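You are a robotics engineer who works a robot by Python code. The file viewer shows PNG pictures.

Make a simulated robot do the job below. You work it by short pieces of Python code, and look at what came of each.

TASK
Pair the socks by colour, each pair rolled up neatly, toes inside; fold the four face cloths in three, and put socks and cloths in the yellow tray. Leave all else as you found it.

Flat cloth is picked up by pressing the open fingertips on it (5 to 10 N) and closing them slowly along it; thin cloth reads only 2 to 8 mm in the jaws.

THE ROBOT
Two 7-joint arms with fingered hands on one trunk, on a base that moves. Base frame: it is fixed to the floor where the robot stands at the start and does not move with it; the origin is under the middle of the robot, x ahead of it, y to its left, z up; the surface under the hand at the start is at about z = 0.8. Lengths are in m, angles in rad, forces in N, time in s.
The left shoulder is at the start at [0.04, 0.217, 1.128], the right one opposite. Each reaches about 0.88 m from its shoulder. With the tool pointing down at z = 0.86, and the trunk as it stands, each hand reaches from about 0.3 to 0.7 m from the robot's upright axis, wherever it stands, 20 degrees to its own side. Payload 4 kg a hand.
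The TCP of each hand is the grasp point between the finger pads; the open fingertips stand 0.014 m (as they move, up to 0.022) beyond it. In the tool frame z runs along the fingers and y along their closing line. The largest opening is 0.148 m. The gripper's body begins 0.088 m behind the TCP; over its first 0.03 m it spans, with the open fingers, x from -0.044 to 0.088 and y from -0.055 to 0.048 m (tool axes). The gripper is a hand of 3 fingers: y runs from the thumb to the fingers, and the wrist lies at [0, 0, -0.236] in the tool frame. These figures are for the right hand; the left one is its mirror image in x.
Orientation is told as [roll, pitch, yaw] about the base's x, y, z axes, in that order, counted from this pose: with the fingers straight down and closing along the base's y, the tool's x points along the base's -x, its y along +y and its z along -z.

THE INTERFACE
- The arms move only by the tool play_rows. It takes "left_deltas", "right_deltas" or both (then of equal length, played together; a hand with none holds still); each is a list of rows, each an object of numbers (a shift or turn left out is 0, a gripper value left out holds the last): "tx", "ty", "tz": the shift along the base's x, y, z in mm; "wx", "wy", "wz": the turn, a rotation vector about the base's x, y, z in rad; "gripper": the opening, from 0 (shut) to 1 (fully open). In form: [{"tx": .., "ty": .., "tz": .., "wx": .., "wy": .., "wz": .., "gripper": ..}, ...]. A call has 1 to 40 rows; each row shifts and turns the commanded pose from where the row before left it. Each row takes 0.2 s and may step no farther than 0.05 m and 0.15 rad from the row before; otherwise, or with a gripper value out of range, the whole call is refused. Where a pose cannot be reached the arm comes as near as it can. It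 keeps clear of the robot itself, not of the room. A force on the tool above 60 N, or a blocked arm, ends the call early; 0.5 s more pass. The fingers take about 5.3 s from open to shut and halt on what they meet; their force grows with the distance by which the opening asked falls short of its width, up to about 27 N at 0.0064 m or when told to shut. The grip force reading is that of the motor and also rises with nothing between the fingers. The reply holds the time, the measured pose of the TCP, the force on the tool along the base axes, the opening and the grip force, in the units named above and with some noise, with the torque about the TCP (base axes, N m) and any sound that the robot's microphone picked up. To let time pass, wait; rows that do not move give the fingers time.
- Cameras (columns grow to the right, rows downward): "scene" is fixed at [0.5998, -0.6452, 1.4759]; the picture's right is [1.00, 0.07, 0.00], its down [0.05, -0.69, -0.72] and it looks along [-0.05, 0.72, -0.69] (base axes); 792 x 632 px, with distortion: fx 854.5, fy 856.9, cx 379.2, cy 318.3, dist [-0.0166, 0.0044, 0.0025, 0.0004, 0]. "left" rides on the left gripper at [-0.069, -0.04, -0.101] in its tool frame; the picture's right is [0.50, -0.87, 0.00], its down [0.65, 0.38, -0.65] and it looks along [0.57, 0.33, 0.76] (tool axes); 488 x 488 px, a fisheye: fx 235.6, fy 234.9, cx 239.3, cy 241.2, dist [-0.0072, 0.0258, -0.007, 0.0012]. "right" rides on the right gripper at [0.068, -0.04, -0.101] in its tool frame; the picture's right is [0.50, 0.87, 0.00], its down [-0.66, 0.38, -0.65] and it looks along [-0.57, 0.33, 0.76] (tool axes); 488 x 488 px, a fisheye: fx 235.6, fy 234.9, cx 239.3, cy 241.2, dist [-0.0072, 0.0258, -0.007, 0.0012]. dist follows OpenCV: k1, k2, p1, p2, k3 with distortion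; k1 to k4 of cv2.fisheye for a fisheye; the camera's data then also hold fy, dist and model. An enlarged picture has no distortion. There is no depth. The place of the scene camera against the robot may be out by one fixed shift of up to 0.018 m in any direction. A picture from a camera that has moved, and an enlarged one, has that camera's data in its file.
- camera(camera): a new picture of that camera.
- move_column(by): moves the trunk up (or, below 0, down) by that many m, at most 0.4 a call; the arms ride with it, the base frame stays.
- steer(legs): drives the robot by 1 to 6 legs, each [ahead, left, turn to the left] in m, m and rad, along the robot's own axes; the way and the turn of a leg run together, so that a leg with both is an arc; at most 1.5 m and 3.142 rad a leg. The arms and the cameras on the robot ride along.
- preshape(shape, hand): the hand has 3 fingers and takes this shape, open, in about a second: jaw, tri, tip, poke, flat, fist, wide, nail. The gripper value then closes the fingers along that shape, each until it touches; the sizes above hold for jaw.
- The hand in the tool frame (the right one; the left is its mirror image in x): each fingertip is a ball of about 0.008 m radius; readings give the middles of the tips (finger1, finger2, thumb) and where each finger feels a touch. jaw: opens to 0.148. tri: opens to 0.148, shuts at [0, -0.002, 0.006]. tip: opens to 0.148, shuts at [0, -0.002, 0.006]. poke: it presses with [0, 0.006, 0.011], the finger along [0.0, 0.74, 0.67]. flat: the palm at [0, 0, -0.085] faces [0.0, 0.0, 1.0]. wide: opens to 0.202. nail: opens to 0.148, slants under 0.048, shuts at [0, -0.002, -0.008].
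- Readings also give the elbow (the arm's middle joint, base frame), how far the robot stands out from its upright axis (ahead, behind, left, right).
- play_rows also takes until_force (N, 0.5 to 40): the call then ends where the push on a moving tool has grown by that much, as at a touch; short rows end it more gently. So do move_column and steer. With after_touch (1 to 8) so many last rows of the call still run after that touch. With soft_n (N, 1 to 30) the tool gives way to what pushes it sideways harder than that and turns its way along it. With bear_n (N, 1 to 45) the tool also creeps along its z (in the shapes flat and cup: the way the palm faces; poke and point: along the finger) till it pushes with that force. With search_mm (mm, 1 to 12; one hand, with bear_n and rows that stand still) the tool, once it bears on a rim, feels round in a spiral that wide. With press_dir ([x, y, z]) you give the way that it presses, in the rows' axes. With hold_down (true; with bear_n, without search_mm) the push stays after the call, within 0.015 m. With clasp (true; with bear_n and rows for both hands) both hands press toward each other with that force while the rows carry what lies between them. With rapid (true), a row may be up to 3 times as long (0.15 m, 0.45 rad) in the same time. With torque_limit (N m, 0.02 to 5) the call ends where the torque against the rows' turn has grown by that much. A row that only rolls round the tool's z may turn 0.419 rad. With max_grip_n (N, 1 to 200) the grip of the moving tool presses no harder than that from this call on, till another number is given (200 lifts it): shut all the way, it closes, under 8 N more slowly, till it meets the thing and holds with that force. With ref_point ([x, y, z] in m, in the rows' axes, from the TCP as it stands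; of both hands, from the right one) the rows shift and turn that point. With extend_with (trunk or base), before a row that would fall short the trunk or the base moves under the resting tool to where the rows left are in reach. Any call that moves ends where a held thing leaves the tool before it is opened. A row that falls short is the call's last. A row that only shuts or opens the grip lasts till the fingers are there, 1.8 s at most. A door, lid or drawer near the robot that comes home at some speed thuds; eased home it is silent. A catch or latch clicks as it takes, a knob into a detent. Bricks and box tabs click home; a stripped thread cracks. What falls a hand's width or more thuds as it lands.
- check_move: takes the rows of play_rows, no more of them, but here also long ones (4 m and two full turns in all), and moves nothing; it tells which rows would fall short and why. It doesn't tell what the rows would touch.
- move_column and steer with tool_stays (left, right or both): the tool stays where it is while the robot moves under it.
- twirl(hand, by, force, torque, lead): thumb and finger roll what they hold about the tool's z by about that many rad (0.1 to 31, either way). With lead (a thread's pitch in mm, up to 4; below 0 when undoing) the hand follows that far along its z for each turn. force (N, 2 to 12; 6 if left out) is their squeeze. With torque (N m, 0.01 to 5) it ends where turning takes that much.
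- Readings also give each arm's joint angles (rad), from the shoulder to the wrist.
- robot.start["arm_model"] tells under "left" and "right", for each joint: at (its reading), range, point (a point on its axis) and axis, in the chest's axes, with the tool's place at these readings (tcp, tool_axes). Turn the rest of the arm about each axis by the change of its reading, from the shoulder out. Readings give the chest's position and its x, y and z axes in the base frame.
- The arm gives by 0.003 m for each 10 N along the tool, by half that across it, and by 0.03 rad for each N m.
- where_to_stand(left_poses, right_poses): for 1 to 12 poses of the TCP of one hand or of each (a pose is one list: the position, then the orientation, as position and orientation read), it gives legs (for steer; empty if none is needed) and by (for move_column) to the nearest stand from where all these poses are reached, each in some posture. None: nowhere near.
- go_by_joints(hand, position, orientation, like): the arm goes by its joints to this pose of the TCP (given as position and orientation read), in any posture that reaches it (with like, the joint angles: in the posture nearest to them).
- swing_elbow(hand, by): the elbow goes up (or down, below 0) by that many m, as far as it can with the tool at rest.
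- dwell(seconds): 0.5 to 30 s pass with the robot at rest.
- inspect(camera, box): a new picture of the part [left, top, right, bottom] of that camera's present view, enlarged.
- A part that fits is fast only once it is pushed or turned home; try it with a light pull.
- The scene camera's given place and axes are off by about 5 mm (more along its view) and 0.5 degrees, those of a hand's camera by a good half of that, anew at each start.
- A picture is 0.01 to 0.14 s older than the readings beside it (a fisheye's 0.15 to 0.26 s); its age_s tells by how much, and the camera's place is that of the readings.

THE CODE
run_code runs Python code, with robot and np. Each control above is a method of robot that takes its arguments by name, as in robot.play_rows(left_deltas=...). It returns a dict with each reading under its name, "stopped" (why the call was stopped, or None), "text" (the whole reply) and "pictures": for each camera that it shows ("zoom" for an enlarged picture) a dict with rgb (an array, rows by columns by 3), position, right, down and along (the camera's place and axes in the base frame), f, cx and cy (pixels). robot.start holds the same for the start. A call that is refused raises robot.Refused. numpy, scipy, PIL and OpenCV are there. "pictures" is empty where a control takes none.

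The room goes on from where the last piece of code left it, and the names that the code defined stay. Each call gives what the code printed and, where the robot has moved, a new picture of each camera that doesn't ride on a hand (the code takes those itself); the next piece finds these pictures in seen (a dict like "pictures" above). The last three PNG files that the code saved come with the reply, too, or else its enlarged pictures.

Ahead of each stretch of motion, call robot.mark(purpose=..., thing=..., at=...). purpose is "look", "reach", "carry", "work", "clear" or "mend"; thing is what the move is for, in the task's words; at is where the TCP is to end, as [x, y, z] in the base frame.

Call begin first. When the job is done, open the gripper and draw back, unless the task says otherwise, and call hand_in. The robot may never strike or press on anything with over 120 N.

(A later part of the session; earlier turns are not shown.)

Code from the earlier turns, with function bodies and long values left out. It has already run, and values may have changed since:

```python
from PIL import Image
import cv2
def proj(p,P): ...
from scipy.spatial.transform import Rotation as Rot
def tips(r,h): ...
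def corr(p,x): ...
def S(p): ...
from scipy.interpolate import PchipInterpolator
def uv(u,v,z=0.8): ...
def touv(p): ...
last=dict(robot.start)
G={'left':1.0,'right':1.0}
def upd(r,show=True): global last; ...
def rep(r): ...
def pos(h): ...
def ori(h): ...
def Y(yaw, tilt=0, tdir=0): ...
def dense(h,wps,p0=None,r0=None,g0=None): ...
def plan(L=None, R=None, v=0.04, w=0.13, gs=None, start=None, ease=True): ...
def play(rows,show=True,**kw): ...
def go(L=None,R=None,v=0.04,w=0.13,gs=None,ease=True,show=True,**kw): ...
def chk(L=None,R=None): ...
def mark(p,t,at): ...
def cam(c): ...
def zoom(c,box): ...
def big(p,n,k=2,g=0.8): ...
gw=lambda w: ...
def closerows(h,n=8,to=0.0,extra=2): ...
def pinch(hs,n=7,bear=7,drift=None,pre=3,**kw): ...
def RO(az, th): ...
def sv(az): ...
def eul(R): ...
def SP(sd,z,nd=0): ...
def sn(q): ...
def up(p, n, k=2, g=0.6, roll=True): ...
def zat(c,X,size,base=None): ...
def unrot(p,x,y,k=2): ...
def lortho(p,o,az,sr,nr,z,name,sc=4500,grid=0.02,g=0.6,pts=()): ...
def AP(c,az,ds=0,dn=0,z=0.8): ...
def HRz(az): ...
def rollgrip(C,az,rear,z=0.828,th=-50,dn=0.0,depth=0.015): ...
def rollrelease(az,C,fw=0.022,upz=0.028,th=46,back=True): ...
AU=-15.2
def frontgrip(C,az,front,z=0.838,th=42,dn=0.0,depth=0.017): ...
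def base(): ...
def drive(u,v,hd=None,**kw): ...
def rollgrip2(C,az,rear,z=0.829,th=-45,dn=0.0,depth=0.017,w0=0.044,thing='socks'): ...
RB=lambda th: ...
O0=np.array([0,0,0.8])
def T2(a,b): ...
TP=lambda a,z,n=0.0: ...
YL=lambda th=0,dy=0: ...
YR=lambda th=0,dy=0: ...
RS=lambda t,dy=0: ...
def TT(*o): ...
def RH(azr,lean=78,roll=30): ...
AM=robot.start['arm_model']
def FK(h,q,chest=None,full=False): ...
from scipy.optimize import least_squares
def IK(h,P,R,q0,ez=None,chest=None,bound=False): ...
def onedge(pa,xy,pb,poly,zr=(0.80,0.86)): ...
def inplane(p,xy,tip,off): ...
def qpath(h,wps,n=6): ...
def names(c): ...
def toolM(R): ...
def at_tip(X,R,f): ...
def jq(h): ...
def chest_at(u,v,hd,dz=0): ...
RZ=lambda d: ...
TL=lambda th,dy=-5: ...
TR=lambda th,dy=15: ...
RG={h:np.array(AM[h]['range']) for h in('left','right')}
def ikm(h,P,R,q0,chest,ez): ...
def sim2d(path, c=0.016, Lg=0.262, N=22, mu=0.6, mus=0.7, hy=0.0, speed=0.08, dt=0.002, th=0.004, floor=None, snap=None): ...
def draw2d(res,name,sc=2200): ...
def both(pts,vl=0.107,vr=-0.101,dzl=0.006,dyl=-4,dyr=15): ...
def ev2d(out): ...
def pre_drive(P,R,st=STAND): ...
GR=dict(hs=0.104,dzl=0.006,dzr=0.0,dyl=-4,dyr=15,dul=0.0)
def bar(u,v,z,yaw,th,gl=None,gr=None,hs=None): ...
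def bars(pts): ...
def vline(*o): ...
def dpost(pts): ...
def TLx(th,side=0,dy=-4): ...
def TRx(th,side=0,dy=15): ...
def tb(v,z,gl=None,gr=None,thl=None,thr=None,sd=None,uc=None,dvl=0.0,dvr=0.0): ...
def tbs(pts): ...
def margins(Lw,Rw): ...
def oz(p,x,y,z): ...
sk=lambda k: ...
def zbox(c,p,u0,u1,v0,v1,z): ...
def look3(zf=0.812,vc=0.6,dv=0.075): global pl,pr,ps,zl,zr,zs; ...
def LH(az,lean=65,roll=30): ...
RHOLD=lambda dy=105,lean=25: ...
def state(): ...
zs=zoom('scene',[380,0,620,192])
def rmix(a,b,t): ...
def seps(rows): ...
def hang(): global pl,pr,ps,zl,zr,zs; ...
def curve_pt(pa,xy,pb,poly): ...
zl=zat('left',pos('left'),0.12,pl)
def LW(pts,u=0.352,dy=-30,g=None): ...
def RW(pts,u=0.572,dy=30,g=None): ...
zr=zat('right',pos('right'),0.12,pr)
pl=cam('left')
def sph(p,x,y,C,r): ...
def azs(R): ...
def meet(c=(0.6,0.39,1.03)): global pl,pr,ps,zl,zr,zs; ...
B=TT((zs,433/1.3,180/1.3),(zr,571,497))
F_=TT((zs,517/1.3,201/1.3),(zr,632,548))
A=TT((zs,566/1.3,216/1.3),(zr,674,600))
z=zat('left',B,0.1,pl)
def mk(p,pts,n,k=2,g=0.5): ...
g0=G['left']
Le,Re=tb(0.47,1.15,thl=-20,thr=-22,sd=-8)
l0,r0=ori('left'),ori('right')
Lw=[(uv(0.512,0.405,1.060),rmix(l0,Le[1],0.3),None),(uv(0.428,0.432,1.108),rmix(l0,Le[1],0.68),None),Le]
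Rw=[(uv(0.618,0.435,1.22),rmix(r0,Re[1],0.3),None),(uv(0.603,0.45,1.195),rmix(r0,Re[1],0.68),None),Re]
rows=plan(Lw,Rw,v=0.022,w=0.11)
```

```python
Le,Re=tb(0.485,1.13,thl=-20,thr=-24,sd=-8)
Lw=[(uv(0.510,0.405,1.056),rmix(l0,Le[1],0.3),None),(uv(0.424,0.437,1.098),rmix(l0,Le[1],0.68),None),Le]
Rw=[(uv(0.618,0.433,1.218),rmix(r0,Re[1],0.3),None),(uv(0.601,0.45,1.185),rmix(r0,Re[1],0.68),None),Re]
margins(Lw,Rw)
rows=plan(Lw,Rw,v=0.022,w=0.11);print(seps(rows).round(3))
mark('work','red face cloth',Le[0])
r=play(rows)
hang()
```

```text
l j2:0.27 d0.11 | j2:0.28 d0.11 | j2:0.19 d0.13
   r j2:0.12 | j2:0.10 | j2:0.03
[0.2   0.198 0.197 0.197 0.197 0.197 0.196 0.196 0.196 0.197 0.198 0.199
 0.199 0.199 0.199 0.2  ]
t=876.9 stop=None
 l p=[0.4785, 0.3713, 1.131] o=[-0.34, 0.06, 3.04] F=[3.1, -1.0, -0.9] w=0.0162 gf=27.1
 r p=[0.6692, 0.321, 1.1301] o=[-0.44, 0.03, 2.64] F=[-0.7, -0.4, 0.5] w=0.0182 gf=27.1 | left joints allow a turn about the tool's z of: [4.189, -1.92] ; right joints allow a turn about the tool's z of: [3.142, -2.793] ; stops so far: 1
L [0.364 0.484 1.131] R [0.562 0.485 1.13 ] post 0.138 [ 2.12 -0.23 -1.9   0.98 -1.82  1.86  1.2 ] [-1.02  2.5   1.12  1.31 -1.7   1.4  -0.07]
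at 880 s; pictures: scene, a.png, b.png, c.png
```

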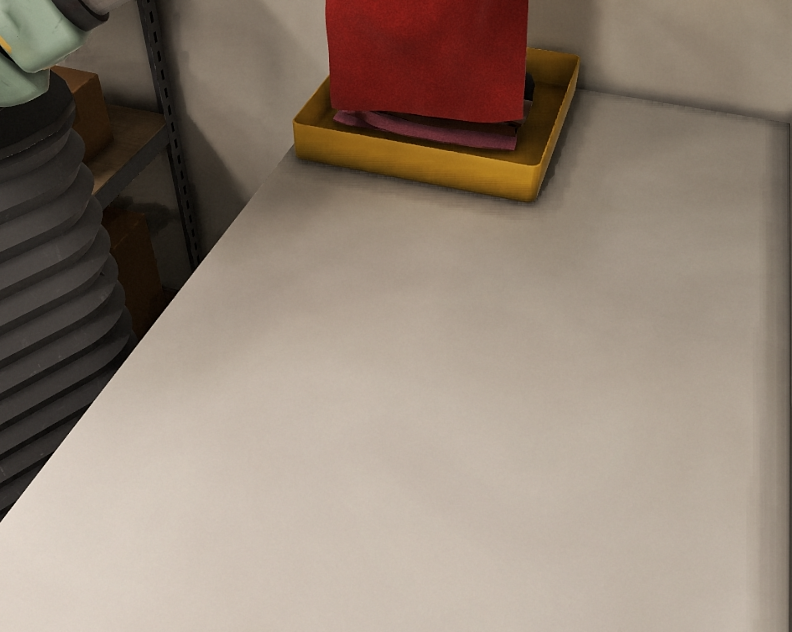

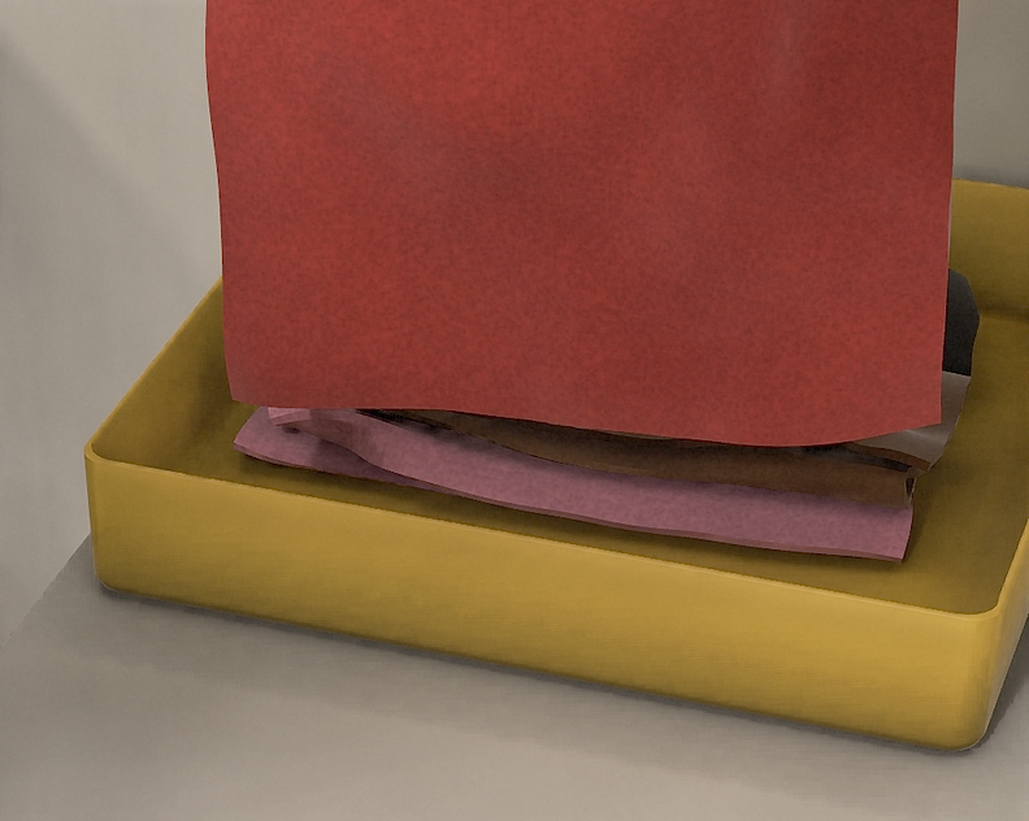

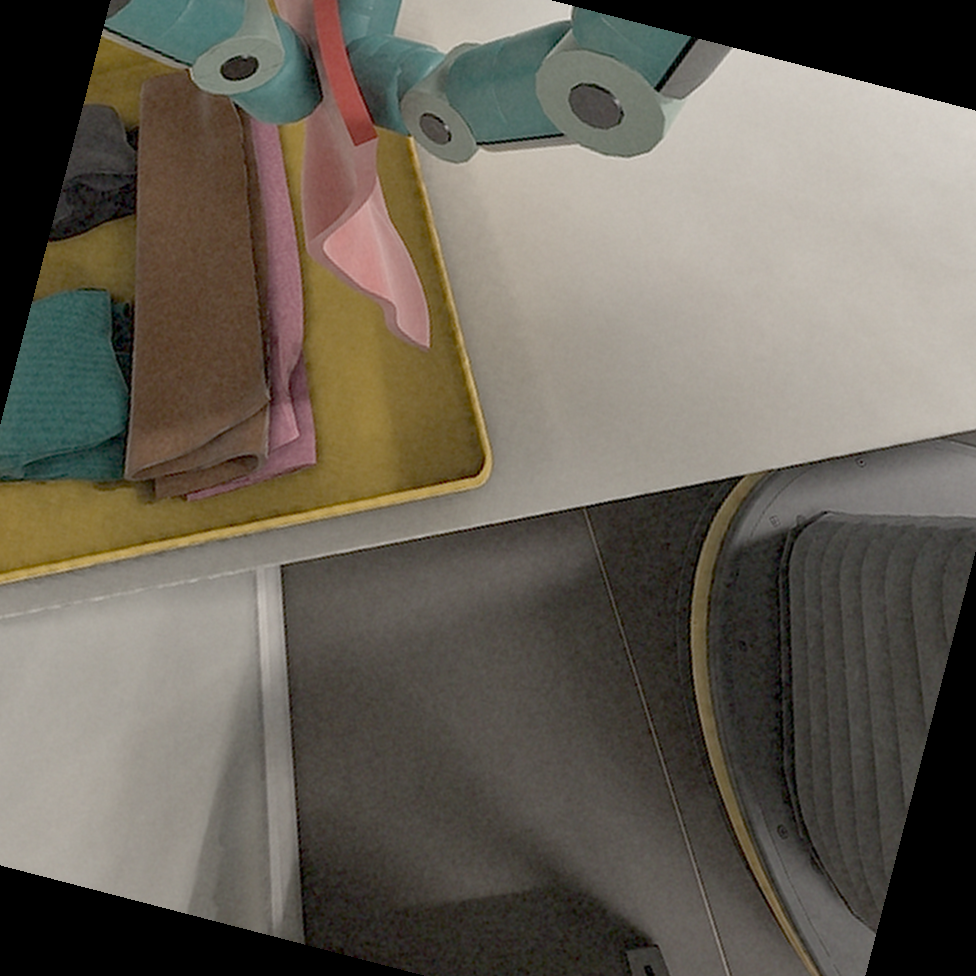

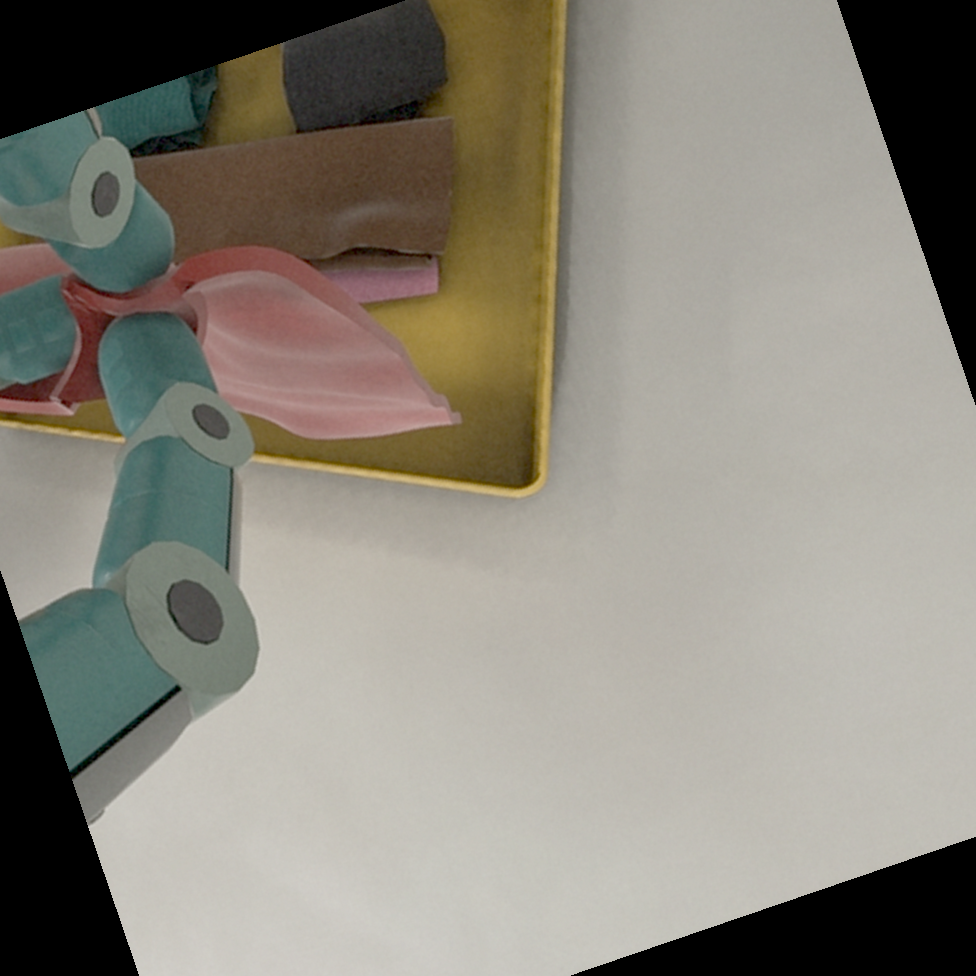

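```python
BL=TT((zs,231/1.3,400/1.3),(zl,427,349))
BR=TT((zs,939/1.3,424/1.3),(zr,459,420))
print('pink nose L');TT((zs,235/1.3,446/1.3),(zl,314,464))
print('pink R');TT((zs,904/1.3,559/1.3),(zr,438,293))
print('brown nose R');TT((zs,908/1.3,492/1.3),(zr,436,260))
print('brown top R');TT((zs,929/1.3,467/1.3),(zr,445,253))
print('tray rim');TT((zs,88/1.3,454/1.3),(zl,486,479));TT((zs,988/1.3,613/1.3),(zr,538,491))
a=lortho(zl,O0,AU,(0.28,0.46),(0.45,0.63),0.81,None,sc=4000,grid=0.01);b=lortho(zr,O0,AU,(0.48,0.66),(0.45,0.63),0.81,None,sc=4000,grid=0.01)
Image.fromarray(np.hstack([a,b])).save('a.png')
print(touv(zl['position']),touv(zr['position']))
```

```text
[0.3515 0.4877 0.8833] [0.0002 0.0002] d 0.248
[0.6119 0.4949 0.9159] [0.0002 0.0002] d 0.328
pink nose L
[0.3186 0.5672 0.8133] [0.0001 0.0001] d 0.332
pink R
[0.5928 0.5787 0.807 ] [0.0005 0.0005] d 0.408
brown nose R
[0.5908 0.592  0.8285] [0.002 0.002] d 0.393
brown top R
[0.5968 0.5922 0.8406] [0.001 0.001] d 0.387
tray rim
[0.2962 0.4745 0.8578] [0.0009 0.0009] d 0.282
[0.6418 0.471  0.86  ] [0.0012 0.0012] d 0.388
[0.2889 0.4752 1.2357] [0.6235 0.4627 1.2409]
at 880 s; pictures: a.png
```

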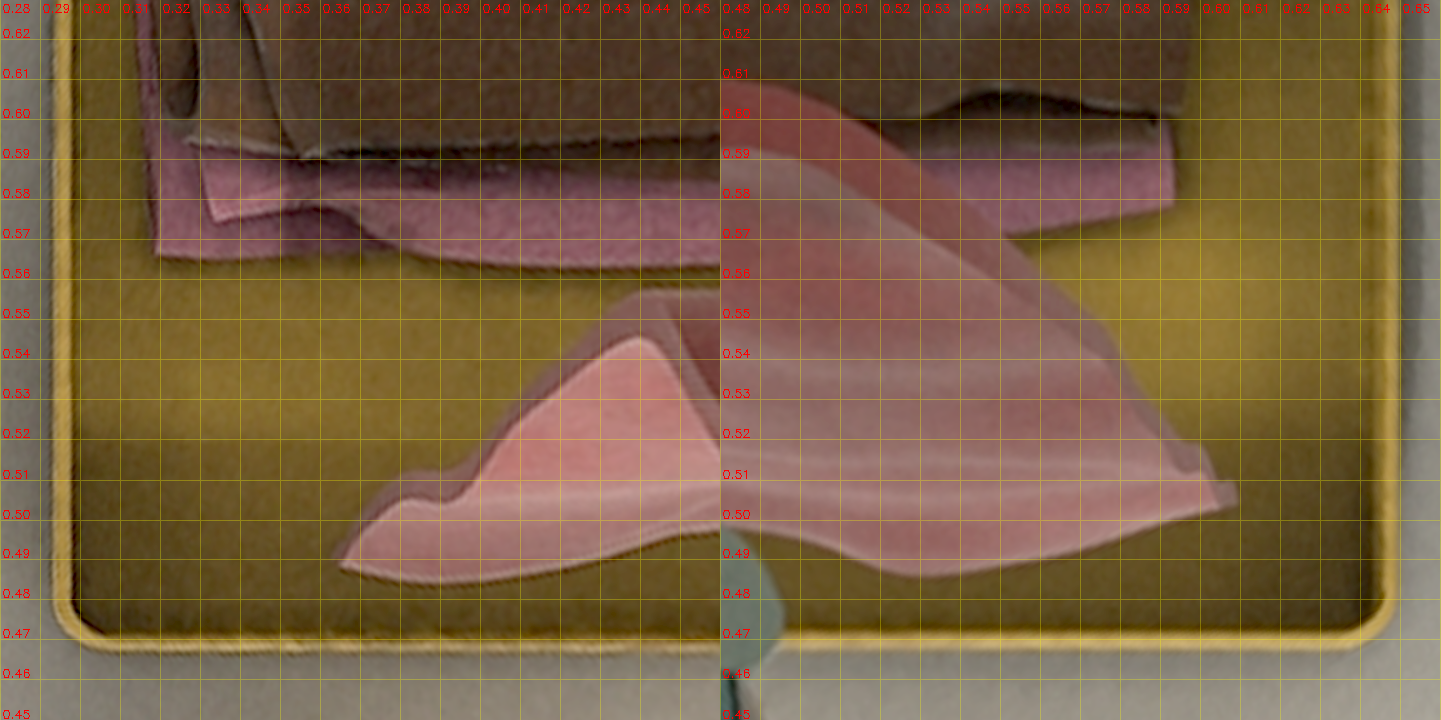

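```python
def sim3(path,poly,c=0.016,Lg=0.248,N=24,mu=0.5,mus=0.7,speed=0.08,dt=0.002,th=0.004,x0=None):
    ds=Lg/N;g=9.81;B=g*c**3
    path=np.array(path,float);seg=np.linalg.norm(np.diff(path[:,:2],axis=0),axis=1);tt=np.r_[0,np.cumsum(np.maximum(seg/speed,0.15))]
    pf=PchipInterpolator(tt,path)
    x=np.c_[np.full(N+1,path[0,0]),path[0,1]-ds*np.arange(N+1)] if x0 is None else x0.copy();vel=np.zeros_like(x)
    w=np.ones(N+1);w[0]=0;out=[];k=0
    I,J=np.meshgrid(np.arange(N+1),np.arange(N),indexing='ij');far=(I<J-1)|(I>J+2)
    Pa=np.array(poly[:-1],float);Pe=np.diff(np.array(poly,float),axis=0);Pl=(Pe**2).sum(1);Pn=np.c_[-Pe[:,1],Pe[:,0]]/np.sqrt(Pl)[:,None];ar=np.arange(N+1)
    for t in np.arange(0,tt[-1]+0.4,dt):
        hx,hz,ln=pf(min(t,tt[-1]));a0=np.radians(ln)
        d=np.diff(x,axis=0);an=np.arctan2(d[:,1],d[:,0]);ang=np.r_[np.arctan2(-np.cos(a0),-np.sin(a0)),an]
        kk=(np.diff(ang)+np.pi)%(2*np.pi)-np.pi
        Mo=B*kk/ds
        tq=-Mo+np.r_[Mo[1:],0];nrm=np.c_[-d[:,1],d[:,0]]/ds**2
        F=np.zeros_like(x);F[1:]+=tq[:,None]*nrm;F[:-1]-=tq[:,None]*nrm
        vel+=dt*(F/ds+[0,-g]);vel*=1-6*dt
        xo=x.copy();x=x+dt*vel;x[0]=hx,hz
        for it in range(6):
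            for par in(0,1):
                i=np.arange(par,N,2);e=x[i+1]-x[i];l=np.linalg.norm(e,axis=1);cc=((l-ds)/l/(w[i]+w[i+1]))[:,None]*e
                x[i]+=w[i,None]*cc;x[i+1]-=w[i+1,None]*cc
            if it%2:
                e=np.diff(x,axis=0);rr=x[:,None]-x[None,:-1];s_=np.clip((rr*e[None]).sum(-1)/ds**2,0,1);dv=rr-s_[...,None]*e[None];di=np.linalg.norm(dv,axis=-1)
                di[~far]=1
                for i in np.nonzero(di.min(1)<th)[0]:
                    j=di[i].argmin();n=dv[i,j]/di[i,j];pen=th-di[i,j];s1=s_[i,j];tg=np.array([-n[1],n[0]])
                    rel=((x[i]-xo[i])-(1-s1)*(x[j]-xo[j])-s1*(x[j+1]-xo[j+1]))@tg
                    co=(pen*n-np.clip(rel,-mus*pen,mus*pen)*tg)/(w[i]+w[j]*(1-s1)**2+w[j+1]*s1**2+1e-9)*0.7
                    x[i]+=w[i]*co;x[j]-=w[j]*(1-s1)*co;x[j+1]-=w[j+1]*s1*co
                rr=x[:,None]-Pa[None];s_=np.clip((rr*Pe[None]).sum(-1)/Pl,0,1);dv=rr-s_[...,None]*Pe[None];di=np.linalg.norm(dv,axis=-1)
                j=di.argmin(1);dd=di[ar,j];n=dv[ar,j]/(dd[:,None]+1e-12);sg=np.sign((n*Pn[j]).sum(1)+1e-9);n*=sg[:,None];pen=np.maximum(0,th/2-dd*sg)*w
                tg=np.c_[-n[:,1],n[:,0]];rel=((x-xo)*tg).sum(1)
                x+=pen[:,None]*n-np.clip(rel,-mu*pen,mu*pen)[:,None]*tg
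        vel=(x-xo)/dt
        if k<len(tt) and t>=tt[k]: out.append(x.copy());k+=1
    out.append(x.copy());return out
def draw3(outs,poly,name,x0=0.42,x1=0.64,z0=0.79,z1=1.08,sc=2600):
    ims=[]
    for out in outs:
        im=np.full((int((z1-z0)*sc),int((x1-x0)*sc),3),255,np.uint8);f=lambda P:np.c_[(np.array(P)[:,0]-x0)*sc,(z1-np.array(P)[:,1])*sc].astype(np.int32)
        for gx in np.arange(x0,x1,0.02):
            cv2.line(im,(int((gx-x0)*sc),0),(int((gx-x0)*sc),im.shape[0]),(230,230,230));cv2.putText(im,'%.2f'%gx,(int((gx-x0)*sc),12),0,0.4,(0,0,0))
        cv2.polylines(im,[f(poly)],False,(150,120,0),2)
        for i,x in enumerate(out):
            cv2.polylines(im,[f(x)],False,(255,0,0) if i==len(out)-1 else (int(40*i%200),120,255-int(20*i)%200),3 if i==len(out)-1 else 1,cv2.LINE_AA)
        ims.append(im)
    Image.fromarray(np.hstack(ims)).save(name)
poly1=[(0.3,0.8),(0.462,0.8),(0.462,0.858),(0.471,0.858),(0.474,0.803),(0.563,0.803),(0.565,0.810),(0.585,0.822),(0.59,0.845),(0.7,0.85)]
p1=[(0.545,1.08,-20),(0.55,1.06,-20),(0.538,1.046,-20),(0.497,1.028,-18),(0.466,1.0,-15),(0.458,0.975,-12)]
p2=[(0.485,0.975,-15),(0.54,0.945,-15),(0.572,0.905,-15),(0.572,0.888,-15),(0.545,0.872,-12),(0.505,0.858,-10)]
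import time;t_=time.time()
outs=[sim3(p1+p2,poly1,c=c) for c in(0.013,0.017,0.021)];draw3(outs,poly1,'a.png');print(time.time()-t_)
```

```text
11.291942358016968
at 880 s; pictures: a.png
```

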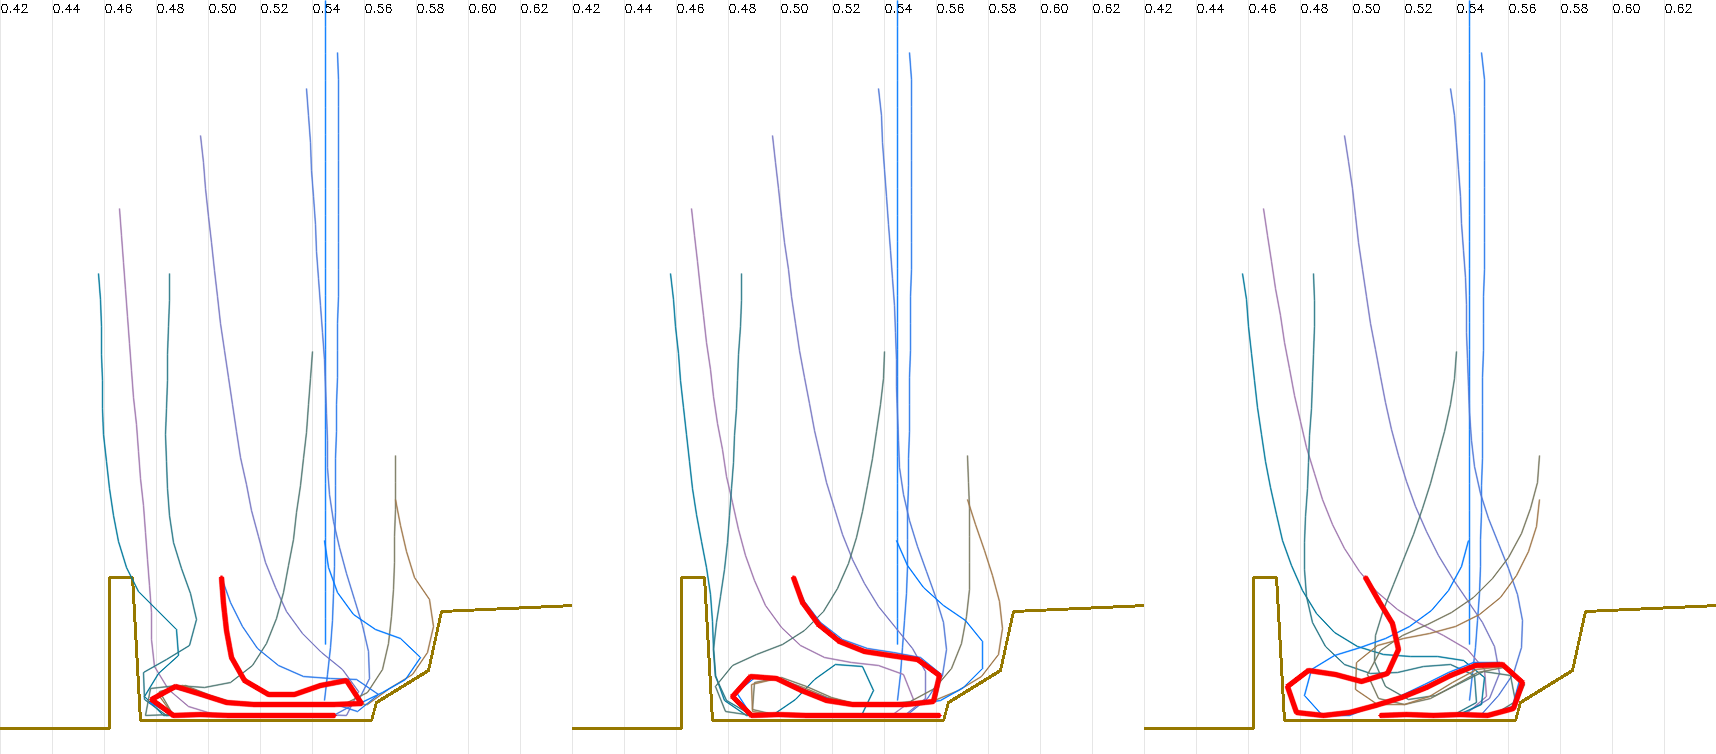

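```python
p1=[(0.57,1.10,-20),(0.572,1.075,-20),(0.553,1.057,-20),(0.515,1.043,-18),(0.48,1.022,-16),(0.463,0.998,-14),(0.460,0.980,-12)]
p2=[(0.487,0.975,-15),(0.54,0.945,-15),(0.570,0.908,-15),(0.571,0.890,-15),(0.545,0.874,-12),(0.503,0.858,-10)]
outs=[sim3(p1+p2,poly1,c=c,speed=0.06) for c in(0.013,0.017,0.021)];draw3(outs,poly1,'a.png')
```

```text
at 880 s; pictures: a.png
```

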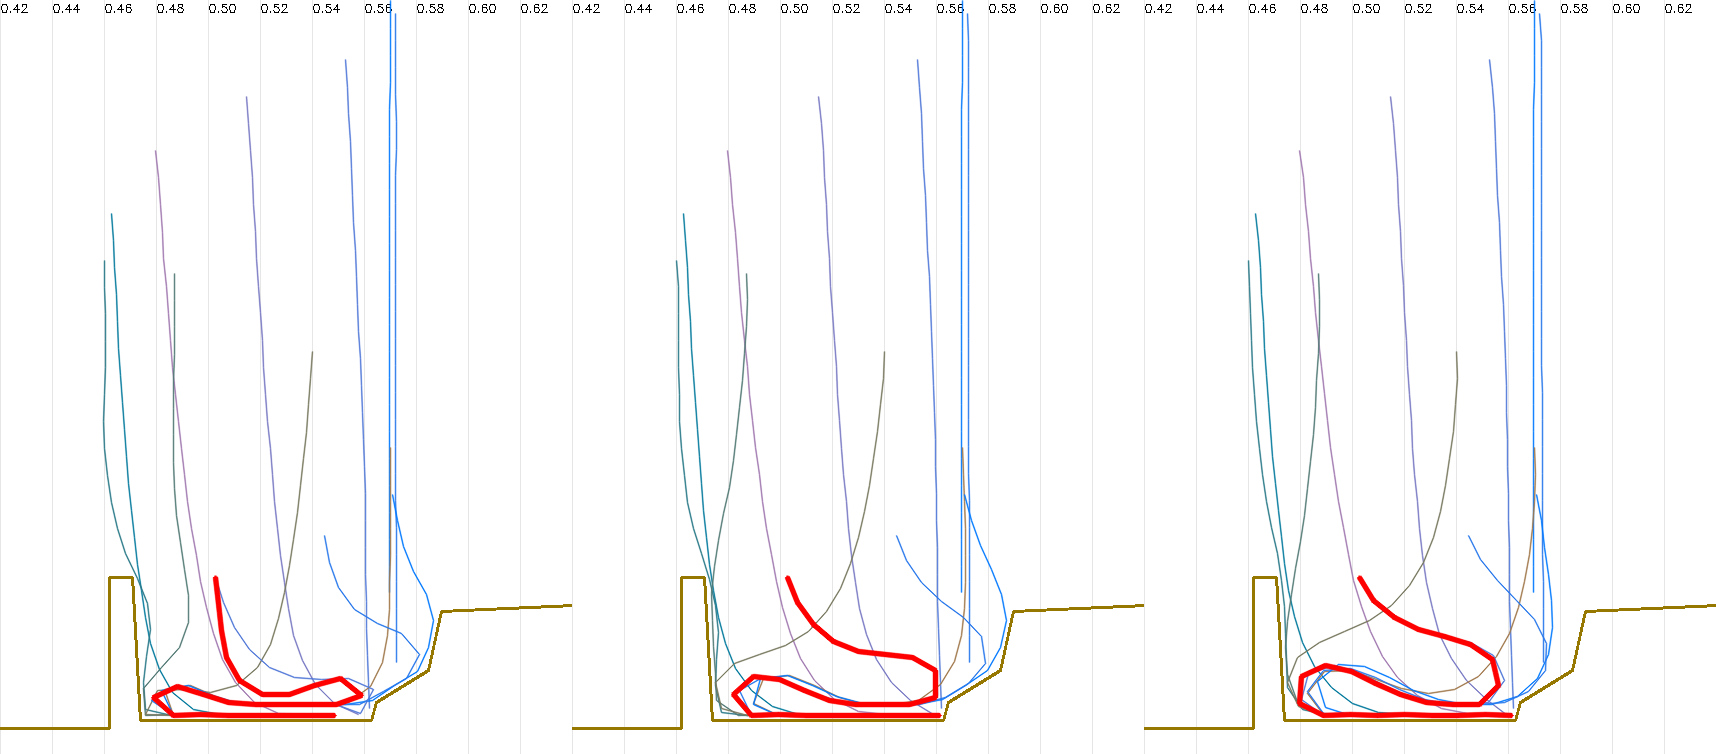

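```python
UC=0.482;GR.update(hs=0.099,dzr=-0.025)
Lw,Rw=tbs([(0.545,1.118,dict(thr=-26)),(0.57,1.092,dict(thr=-28)),(0.570,1.073,dict(thr=-28)),(0.551,1.056,dict(thr=-26)),(0.513,1.043,dict(thr=-22,thl=-18)),(0.478,1.022,dict(thr=-18,thl=-16,dvr=0.003)),(0.461,0.998,dict(thr=-16,thl=-14,dvr=0.003)),(0.458,0.980,dict(thr=-14,thl=-12,dvr=0.003))])
margins(Lw,Rw)
rows=plan(Lw,Rw,v=[0.025,0.018,0.012,0.012,0.013,0.013,0.012,0.01],w=0.1);print(len(rows['left_deltas']),robot.check_move(**rows)['text'])
```

```text
l j2:0.07 E1 d0.15 | j2:0.07 E1 d0.15 | j2:0.09 E1 d0.15 | j2:0.13 d0.14 | j2:0.16 d0.13 | j2:0.17 d0.13 | j2:0.17 d0.13 | j2:0.17 d0.13
   r j2:-0.12 E1 | j2:-0.16 E1 | j2:-0.16 E1 | j2:-0.13 E1 | j2:-0.06 | j2:-0.02 | j2:-0.00 | j2:-0.02
21 right hand would fall short: row 3, 4, 5 (row 3: joint 1, 2 at its end (1 is at the shoulder); short by 0.02 m and 0.017 rad; another posture of the arm reaches the last pose; with extend_with the robot looks for a place from which the rows are in reach)
left fingertips at the last pose, as now bent (base frame): [[0.485, 0.339, 0.977], [0.495, 0.34, 0.977], [0.49, 0.355, 0.979]]
right fingertips at the last pose, as now bent (base frame): [[0.687, 0.285, 0.953], [0.674, 0.296, 0.952], [0.689, 0.303, 0.956]]
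at 880 s; pictures: scene
```

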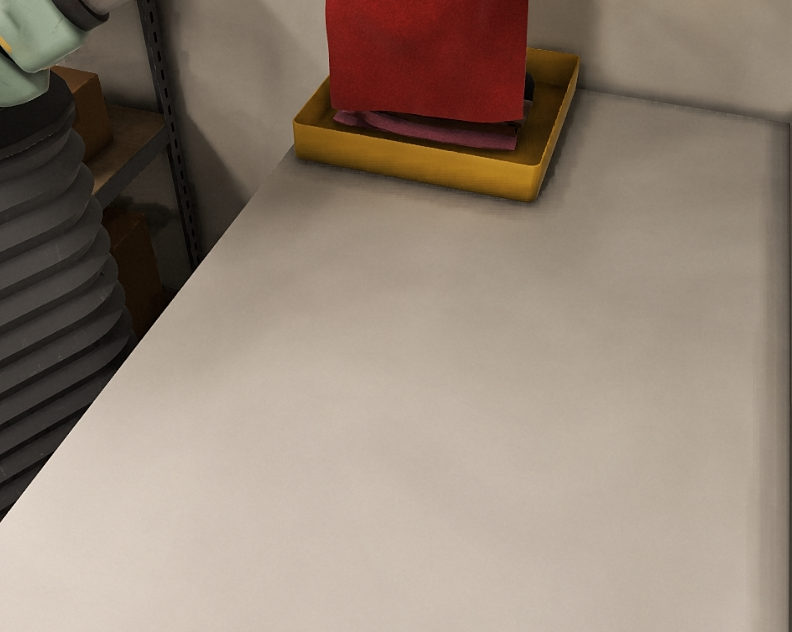

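```python
ch=(np.array(last['chest position']),np.array(last['chest axes']).T)
print(touv(ch[0]),last.get('right elbow'),[k for k in last.keys() if 'elbow' in k])
def selfmo(h,P,R,q0,ch,step=0.12,n=26):
    M=toolM(R);rg=RG[h]
    def err(q):
        p,a,pts=FK(h,q,ch,True);return np.r_[p-P,Rot.from_matrix(a@M.T).as_rotvec()*0.2]
    def J(q): return np.array([(err(q+1e-5*e)-err(q-1e-5*e))/2e-5 for e in np.eye(7)]).T
    def fix(q):
        for _ in range(12): q=q-np.linalg.pinv(J(q),1e-4)@err(q)
        return q
    q0=fix(q0);o=[q0]
    for sg in(1,-1):
        q=q0;pv=None;l=[]
        for i in range(n):
            nv=np.linalg.svd(J(q))[2][-1]
            if pv is None: nv=nv*np.sign(nv[0])*sg
            elif nv@pv<0:nv=-nv
            pv=nv;q=fix(q+step*nv);l.append(q)
        o=o+l if sg>0 else l[::-1]+o
    for q in o[::3]:
        mg=np.minimum(q-rg[:,0],rg[:,1]-q);print('   ',q.round(2),'j%d %.2f'%(mg.argmin()+1,mg.min()),touv(FK(h,q,ch,True)[2][3]).round(3))
print('now',touv(FK('right',jq('right'),ch,True)[2][3]).round(3));selfmo('right',pos('right'),ori('right'),jq('right'),ch)
print('far');selfmo('right',Rw[2][0],Rw[2][1],jq('right'),ch)
```

```text
[0.0128 0.0365 1.1754] None ['left_elbow', 'right_elbow']
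now [0.522 0.105 1.326]
    [-1.75  2.74  2.7   1.28 -3.55  2.73 -1.08] j5 -0.69 [0.497 0.2   1.14 ]
    [-1.72  2.69  2.58  1.28 -3.31  2.58 -0.9 ] j1 -0.57 [0.508 0.188 1.151]
    [-1.67  2.63  2.45  1.28 -3.08  2.43 -0.73] j1 -0.52 [0.518 0.175 1.164]
    [-1.61  2.58  2.29  1.28 -2.85  2.28 -0.57] j1 -0.46 [0.528 0.161 1.181]
    [-1.54  2.53  2.12  1.28 -2.63  2.12 -0.43] j1 -0.38 [0.535 0.148 1.202]
    [-1.44  2.5   1.93  1.28 -2.43  1.97 -0.32] j1 -0.29 [0.539 0.136 1.225]
    [-1.34  2.47  1.72  1.28 -2.22  1.81 -0.22] j1 -0.18 [0.54  0.126 1.25 ]
    [-1.22  2.47  1.5   1.28 -2.03  1.65 -0.15] j1 -0.07 [0.536 0.118 1.277]
    [-1.11  2.49  1.27  1.28 -1.83  1.5  -0.1 ] j1 0.05 [0.528 0.112 1.305]
    [-1.    2.53  1.05  1.28 -1.62  1.35 -0.08] j2 0.04 [0.516 0.11  1.333]
    [-0.9   2.59  0.83  1.28 -1.4   1.2  -0.09] j2 -0.02 [0.5   0.112 1.359]
    [-0.82  2.66  0.63  1.28 -1.17  1.07 -0.14] j2 -0.09 [0.479 0.118 1.383]
    [-0.77  2.75  0.44  1.28 -0.91  0.97 -0.23] j2 -0.18 [0.456 0.127 1.403]
    [-0.73  2.84  0.27  1.28 -0.65  0.89 -0.35] j2 -0.27 [0.433 0.138 1.417]
    [-0.71  2.93  0.11  1.28 -0.38  0.85 -0.51] j2 -0.36 [0.409 0.152 1.426]
    [-0.71  3.02 -0.04  1.28 -0.12  0.85 -0.68] j2 -0.45 [0.385 0.168 1.43 ]
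    [-0.72  3.11 -0.19  1.28  0.13  0.88 -0.86] j2 -0.54 [0.362 0.185 1.43 ]
    [-0.75  3.2  -0.35  1.28  0.36  0.95 -1.05] j2 -0.64 [0.338 0.205 1.424]
far
    [-1.86  3.01  3.04  0.97 -3.64  2.16 -0.99] j5 -0.77 [0.429 0.254 1.102]
    [-1.84  2.92  2.84  0.97 -3.4   2.1  -0.84] j1 -0.69 [0.45  0.24  1.108]
    [-1.8   2.85  2.64  0.97 -3.17  2.01 -0.7 ] j1 -0.65 [0.468 0.226 1.119]
    [-1.76  2.78  2.44  0.97 -2.94  1.91 -0.57] j1 -0.60 [0.483 0.214 1.134]
    [-1.69  2.72  2.23  0.97 -2.71  1.79 -0.45] j1 -0.54 [0.495 0.203 1.152]
    [-1.61  2.68  2.01  0.97 -2.49  1.67 -0.34] j1 -0.46 [0.503 0.195 1.173]
    [-1.53  2.65  1.79  0.97 -2.28  1.54 -0.25] j1 -0.38 [0.508 0.188 1.196]
    [-1.44  2.65  1.56  0.97 -2.06  1.41 -0.18] j1 -0.28 [0.508 0.184 1.22 ]
    [-1.34  2.66  1.33  0.97 -1.84  1.27 -0.14] j1 -0.19 [0.505 0.183 1.244]
    [-1.26  2.68  1.1   0.97 -1.61  1.14 -0.12] j2 -0.12 [0.497 0.184 1.268]
    [-1.18  2.73  0.88  0.97 -1.37  1.02 -0.13] j2 -0.16 [0.485 0.189 1.289]
    [-1.12  2.79  0.68  0.97 -1.11  0.92 -0.18] j2 -0.22 [0.471 0.195 1.307]
    [-1.07  2.85  0.48  0.97 -0.84  0.84 -0.26] j2 -0.29 [0.454 0.204 1.321]
    [-1.04  2.92  0.31  0.97 -0.57  0.78 -0.38] j2 -0.36 [0.437 0.214 1.331]
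    [-1.03  2.99  0.14  0.97 -0.29  0.76 -0.52] j2 -0.43 [0.42  0.224 1.337]
    [-1.02  3.06 -0.02  0.97 -0.02  0.76 -0.68] j2 -0.50 [0.402 0.236 1.34 ]
    [-1.03  3.14 -0.19  0.97  0.24  0.8  -0.83] j2 -0.57 [0.383 0.248 1.338]
    [-1.05  3.22 -0.37  0.97  0.49  0.86 -0.98] j2 -0.65 [0.365 0.261 1.332]
at 880 s; pictures: none, as the robot has not moved
```

```python
def allsol(h,P,R,ch,n=60,seed=0):
    M=toolM(R);rg=RG[h];rs=np.random.RandomState(seed);S_=[]
    def f(q):
        p,a,pts=FK(h,q,ch,True);mg=np.minimum(q-rg[:,0],rg[:,1]-q)
        return np.r_[(p-P)*20,Rot.from_matrix(a@M.T).as_rotvec()*4,np.maximum(0,0.6-mg)*0.05]
    for i in range(n):
        r=least_squares(f,rs.uniform(rg[:,0],rg[:,1]),bounds=(rg[:,0],rg[:,1]),max_nfev=60)
        if np.linalg.norm(r.fun[:6])<0.02 and not any(np.abs(r.x-s).max()<0.3 for s in S_): S_.append(r.x)
    for q in S_:
        mg=np.minimum(q-rg[:,0],rg[:,1]-q);print('   ',q.round(2),'j%d %.2f'%(mg.argmin()+1,mg.min()),touv(FK(h,q,ch,True)[2][3]).round(3))
    return S_
print([touv(x).round(3) for x in FK('right',jq('right'),ch,True)[2]])
print('now');s0=allsol('right',pos('right'),ori('right'),ch,30)
print('far');s1=allsol('right',Rw[2][0],Rw[2][1],ch,30)
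print(np.round(AM['right'][0]['axis'],2) if isinstance(AM['right'],list) else AM['right'].keys())
```

```text
[array([ 0.158, -0.003,  1.176]), array([ 0.22 , -0.037,  1.176]), array([ 0.313, -0.003,  1.222]), array([0.522, 0.105, 1.326]), array([0.543, 0.195, 1.341]), array([0.53 , 0.384, 1.346]), array([0.537, 0.406, 1.297])]
now
    [ 1.78  0.66 -1.38  1.28 -2.26  1.84 -0.24] j5 0.60 [0.54  0.127 1.245]
    [ 1.6  -0.35  1.02  1.28  1.21  2.4  -1.91] j2 0.05 [0.301 0.319 1.204]
    [ 2.16 -0.35  2.12  1.28 -1.4  -1.44  2.45] j2 0.05 [0.277 0.276 1.357]
    [ 1.81  0.67 -1.43  1.28  2.05 -1.81 -2.23] j7 0.77 [0.539 0.125 1.251]
    [ 1.62  0.61 -1.04  1.28  1.97 -2.1  -2.12] j6 0.76 [0.536 0.147 1.204]
    [ 1.74 -0.4   1.3   1.28 -0.5  -2.13  2.79] j2 0.00 [0.282 0.318 1.243]
    [ 2.15 -0.35  2.11  1.28  0.92  1.44 -1.52] j2 0.05 [0.277 0.277 1.356]
    [ 1.47 -0.23  0.7   1.28  0.54 -2.81 -2.74] j6 0.05 [0.334 0.311 1.162]
    [-0.94  2.56  0.91  1.28 -1.49  1.26 -0.08] j2 0.01 [0.507 0.111 1.349]
    [ 1.38  0.37 -0.4   1.28  2.61  2.8  -1.18] j6 0.06 [0.492 0.205 1.137]
far
    [ 1.62  0.49 -1.37  0.97 -2.26  1.53 -0.25] j5 0.60 [0.508 0.188 1.198]
    [ 1.29  0.01  0.18  0.97  2.34  2.19 -1.16] j2 0.41 [0.399 0.274 1.103]
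    [ 1.79 -0.33  1.8   0.97 -1.03 -1.44  2.58] j2 0.07 [0.308 0.311 1.248]
    [ 1.55  0.47 -1.19  0.97  1.68 -1.64 -2.48] j7 0.52 [0.505 0.193 1.179]
    [ 1.7   0.5  -1.57  0.97  1.87 -1.42 -2.52] j7 0.48 [0.508 0.184 1.218]
    [ 1.76  0.49 -1.72  0.97 -1.93  1.33 -0.15] j3 0.85 [0.507 0.183 1.235]
    [ 1.41  0.39 -0.8   0.97  1.49 -1.85 -2.48] j7 0.53 [0.489 0.209 1.142]
    [ 1.89 -0.29  2.06  0.97  1.13  1.27 -1.33] j2 0.11 [0.315 0.303 1.275]
dict_keys(['at', 'range', 'point', 'axis', 'slides', 'tcp', 'tool_axes'])
at 880 s; pictures: none, as the robot has not moved
```

```python
def best(h,P,R,q0,ch):
    M=toolM(R);rg=RG[h]
    def f(q):
        p,a,pts=FK(h,q,ch,True);mg=np.minimum(q-rg[:,0],rg[:,1]-q)
        return np.r_[(p-P)*60,Rot.from_matrix(a@M.T).as_rotvec()*12,(q-q0)*0.005,np.maximum(0,0.3-mg)*0.6]
    r=least_squares(f,q0,max_nfev=30);p,a,pts=FK(h,r.x,ch,True);mg=np.minimum(r.x-rg[:,0],rg[:,1]-r.x)
    return r.x,np.linalg.norm(p-P),pts,mg
key=[(0.57,1.075),(0.46,0.98),(0.575,0.90),(0.505,0.86)]
for dz in(0,-0.08,-0.16):
    c2=(ch[0]+[0,0,dz],ch[1])
    for thr,sd in((-28,-8),(-42,-8),(-42,10),(-30,15),(-42,22)):
        o=[]
        for v_,z_ in key:
            t_=thr if v_>0.55 else (-14 if z_<0.9 else thr*0.6)
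            L_,R_=tb(v_,z_,thr=t_,sd=sd);q,e,pts,mg=best('right',R_[0],R_[1],jq('right'),c2);o.append(f'j{mg.argmin()+1}:{mg.min():.2f} e{e*1000:.0f}')
        print(dz,thr,sd,' | '.join(o))
    o=[]
    for v_,z_ in key:
        L_,R_=tb(v_,z_);q,e,pts,mg=best('left',L_[0],L_[1],jq('left'),c2);o.append(f'j{mg.argmin()+1}:{mg.min():.2f} e{e*1000:.0f} d{dpost(pts):.2f}')
    print('  left',' | '.join(o))
```

```text
0 -28 -8 j2:-0.16 e0 | j2:0.00 e0 | j1:-0.29 e0 | j1:-0.28 e0
0 -42 -8 j2:-0.03 e0 | j1:0.06 e0 | j1:-0.26 e0 | j1:-0.28 e0
0 -42 10 j2:-0.05 e0 | j1:0.01 e0 | j1:-0.33 e0 | j1:-0.42 e1
0 -30 15 j2:-0.25 e1 | j1:-0.07 e0 | j1:-0.49 e4 | j1:-0.51 e3
0 -42 22 j1:-0.10 e0 | j1:-0.07 e0 | j1:-0.45 e1 | j1:-0.56 e11
  left j2:0.09 e0 d0.15 | j2:0.17 e0 d0.13 | j2:0.13 e0 d0.14 | j2:0.16 e0 d0.13
-0.08 -28 -8 j2:-0.20 e0 | j2:0.03 e0 | j2:-0.19 e0 | j2:-0.15 e0
-0.08 -42 -8 j2:-0.03 e0 | j2:0.11 e0 | j1:-0.11 e0 | j2:-0.15 e0
-0.08 -42 10 j2:-0.06 e0 | j2:0.09 e0 | j1:-0.17 e0 | j1:-0.26 e0
-0.08 -30 15 j2:-0.29 e5 | j2:-0.00 e0 | j1:-0.32 e1 | j1:-0.33 e1
-0.08 -42 22 j2:-0.11 e0 | j1:0.04 e0 | j1:-0.26 e0 | j1:-0.43 e7
  left j2:-0.03 e5 d0.17 | j2:0.15 e0 d0.14 | j2:0.14 e0 d0.14 | j2:0.18 e0 d0.13
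-0.16 -28 -8 j2:-0.33 e1 | j2:0.03 e0 | j2:-0.18 e0 | j2:-0.13 e0
-0.16 -42 -8 j2:-0.07 e0 | j2:0.12 e0 | j2:-0.05 e0 | j2:-0.13 e0
-0.16 -42 10 j2:-0.13 e0 | j2:0.09 e0 | j2:-0.07 e0 | j2:-0.18 e0
-0.16 -30 15 j2:-0.31 e15 | j2:-0.03 e0 | j2:-0.27 e1 | j2:-0.23 e1
-0.16 -42 22 j2:-0.23 e2 | j2:0.04 e0 | j1:-0.14 e0 | j1:-0.31 e6
  left j2:-0.02 e17 d0.17 | j2:0.11 e0 d0.15 | j2:0.10 e0 d0.15 | j2:0.17 e0 d0.13
at 880 s; pictures: none, as the robot has not moved
```

```python
def best2(h,P,mk,x0,lo,hi,q0,ch):
    rg=RG[h];n=len(x0)
    def f(y):
        q=y[:7];p,a,pts=FK(h,q,ch,True);mg=np.minimum(q-rg[:,0],rg[:,1]-q);M=toolM(mk(*np.degrees(y[7:])))
        return np.r_[(p-P)*60,Rot.from_matrix(a@M.T).as_rotvec()*12,(q-q0)*0.004,np.maximum(0,0.3-mg)*0.6,(y[7:]-np.radians(x0))*0.03,(max(0,0.09-dpost(pts))*3 if h=='left' else 0)]
    r=least_squares(f,np.r_[q0,np.radians(x0)],bounds=(np.r_[[-9]*7,np.radians(lo)],np.r_[[9]*7,np.radians(hi)]),max_nfev=20);q=r.x[:7]
    p,a,pts=FK(h,q,ch,True);mg=np.minimum(q-rg[:,0],rg[:,1]-q)
    return q,np.linalg.norm(p-P),pts,mg,np.degrees(r.x[7:])
def stance(u,v,hd,dz,show=True):
    c2=chest_at(u,v,hd,dz);o=[];ol=[]
    for v_,z_ in key:
        L_,R_=tb(v_,z_);lo=-15 if z_<0.88 else -40
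        q,e,pts,mg,x=best2('right',R_[0],lambda a,b:TRx(a,b,15),[-12,-5],[lo,-22],[0,15],jq('right'),c2);o.append(f'j{mg.argmin()+1}:{mg.min():.2f} e{e*1000:.0f} {x.round()}')
        q,e,pts,mg,x=best2('left',L_[0],lambda a,b:TLx(a,b,-20),[-12,-2],[lo,-20],[0,10],jq('left'),c2);ol.append(f'j{mg.argmin()+1}:{mg.min():.2f} e{e*1000:.0f} d{dpost(pts):.2f} {x.round()}')
    print((u,v,hd,dz));print('   R',' | '.join(o));print('   L',' | '.join(ol))
t_=time.time()
for s_ in [(0.01,0.03,72,-0.05),(0.01,0.10,62,-0.08),(0.01,0.10,72,-0.08),(0.01,0.10,72,-0.15),(0.01,0.12,66,-0.15),(0.01,0.06,80,-0.08)]: stance(*s_)
print(time.time()-t_)
```

```text
(0.01, 0.03, 72, -0.05)
   R j2:0.20 e0 [-38. -16.] | j2:0.30 e0 [-18.  -5.] | j1:0.08 e0 [-39. -10.] | j1:0.05 e0 [-15. -10.]
   L j2:0.09 e0 d0.12 [-32. -20.] | j2:0.18 e0 d0.10 [ -7. -20.] | j2:0.09 e0 d0.12 [-22. -16.] | j2:0.18 e0 d0.09 [-13. -19.]
(0.01, 0.1, 62, -0.08)
   R j2:0.15 e0 [-40. -15.] | j2:0.30 e0 [-24.  -5.] | j2:0.07 e0 [-35.  -9.] | j2:0.06 e0 [-15.  -9.]
   L j2:0.23 e0 d0.08 [-16. -13.] | j2:0.23 e0 d0.07 [-6. -9.] | j2:0.23 e0 d0.07 [-13.  -7.] | j2:0.22 e0 d0.07 [-12.  -6.]
(0.01, 0.1, 72, -0.08)
   R j2:0.30 e0 [-29.  -9.] | j1:0.33 e0 [-12.  -5.] | j1:0.23 e0 [-28.  -9.] | j1:0.26 e0 [-15.  -6.]
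   L j2:0.10 e0 d0.08 [-26. -20.] | j2:0.14 e0 d0.06 [ -2. -18.] | j2:0.12 e0 d0.06 [-15. -15.] | j2:0.14 e0 d0.06 [-11. -16.]
(0.01, 0.1, 72, -0.15)
   R j2:0.30 e0 [-34. -13.] | j2:0.38 e0 [-13.  -4.] | j2:0.30 e0 [-30.  -7.] | j1:0.30 e0 [-13.  -5.]
   L j2:0.03 e0 d0.10 [-36. -20.] | j2:0.13 e0 d0.07 [ -4. -20.] | j2:0.14 e0 d0.06 [-20. -19.] | j2:0.12 e0 d0.06 [-11. -16.]
(0.01, 0.12, 66, -0.15)
   R j2:0.27 e0 [-40. -17.] | j2:0.30 e0 [-13.  -5.] | j2:0.23 e0 [-34.  -8.] | j2:0.23 e0 [-15.  -7.]
   L j2:0.16 e0 d0.07 [-27. -19.] | j2:0.17 e0 d0.06 [ -7. -14.] | j2:0.17 e0 d0.06 [-13. -10.] | j2:0.15 e0 d0.06 [-11.  -8.]
(0.01, 0.06, 80, -0.08)
   R j2:0.30 e0 [-21.  -9.] | j1:0.43 e0 [-10.  -1.] | j1:0.28 e0 [-24.  -9.] | j1:0.30 e0 [-13.  -4.]
   L j2:-0.11 e0 d0.14 [-39. -20.] | j2:-0.01 e0 d0.10 [-11. -20.] | j2:-0.03 e0 d0.10 [-28. -20.] | j2:0.01 e0 d0.09 [-13. -20.]
4.854906320571899
at 880 s; pictures: none, as the robot has not moved
```

```python
key=[(0.555,1.075),(0.458,0.98),(0.575,0.90),(0.505,0.86)]
for s_ in [(0.01,0.065,68,0.05),(0.01,0.065,68,-0.04),(0.01,0.065,68,-0.10),(0.01,0.065,68,-0.15),(0.01,0.05,71,-0.12),(0.01,0.08,66,-0.12)]: stance(*s_)
print(base(),touv([*base()[:2],0]),last['stands out'])
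```

```text
(0.01, 0.065, 68, 0.05)
   R j2:0.17 e0 [-32.  -9.] | j1:0.23 e0 [-21.  -5.] | j1:-0.11 e0 [-37.  -9.] | j1:-0.13 e0 [-15.  -9.]
   L j2:0.22 e0 d0.08 [-16. -16.] | j2:0.22 e0 d0.08 [ -3. -15.] | j2:0.18 e0 d0.08 [-15. -14.] | j2:0.16 e0 d0.09 [-12. -12.]
(0.01, 0.065, 68, -0.04)
   R j2:0.21 e1 [-35. -12.] | j2:0.30 e0 [-19.  -5.] | j1:0.05 e0 [-36.  -9.] | j1:0.04 e0 [-15.  -9.]
   L j2:0.13 e0 d0.10 [-18. -15.] | j2:0.22 e0 d0.08 [ -3. -16.] | j2:0.22 e0 d0.07 [-18. -16.] | j2:0.21 e0 d0.08 [-11. -15.]
(0.01, 0.065, 68, -0.1)
   R j2:0.25 e0 [-40. -16.] | j2:0.30 e0 [-17.  -5.] | j1:0.15 e0 [-38.  -9.] | j2:0.12 e0 [-15.  -9.]
   L j2:0.13 e0 d0.11 [-25. -18.] | j2:0.23 e0 d0.08 [ -5. -18.] | j2:0.22 e0 d0.08 [-18. -17.] | j2:0.21 e0 d0.08 [-12. -14.]
(0.01, 0.065, 68, -0.15)
   R j2:0.22 e0 [-40. -22.] | j2:0.30 e0 [-18.  -5.] | j2:0.15 e0 [-35. -11.] | j2:0.14 e0 [-15. -10.]
   L j2:0.11 e0 d0.12 [-32. -20.] | j2:0.22 e0 d0.08 [ -5. -20.] | j2:0.15 e0 d0.09 [-17. -14.] | j2:0.22 e0 d0.08 [-12. -16.]
(0.01, 0.05, 71, -0.12)
   R j2:0.27 e0 [-40. -17.] | j2:0.30 e0 [-14.  -5.] | j2:0.15 e0 [-32. -10.] | j2:0.16 e0 [-15. -10.]
   L j2:0.05 e0 d0.13 [-32. -19.] | j2:0.17 e0 d0.09 [ -7. -20.] | j2:0.17 e0 d0.09 [-24. -19.] | j2:0.21 e0 d0.08 [-10. -20.]
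(0.01, 0.08, 66, -0.12)
   R j2:0.20 e0 [-38. -15.] | j2:0.30 e0 [-18.  -5.] | j2:0.16 e0 [-40.  -9.] | j2:0.12 e0 [-15.  -9.]
   L j2:0.15 e0 d0.10 [-24. -17.] | j2:0.23 e0 d0.08 [ -4. -16.] | j2:0.22 e0 d0.07 [-15. -13.] | j2:0.23 e0 d0.07 [-12. -13.]
[0.0156 0.0272 0.806 ] [0.0079 0.0303 0.    ] [0.7, 0.28, 0.28, 0.5]
at 880 s; pictures: none, as the robot has not moved
```

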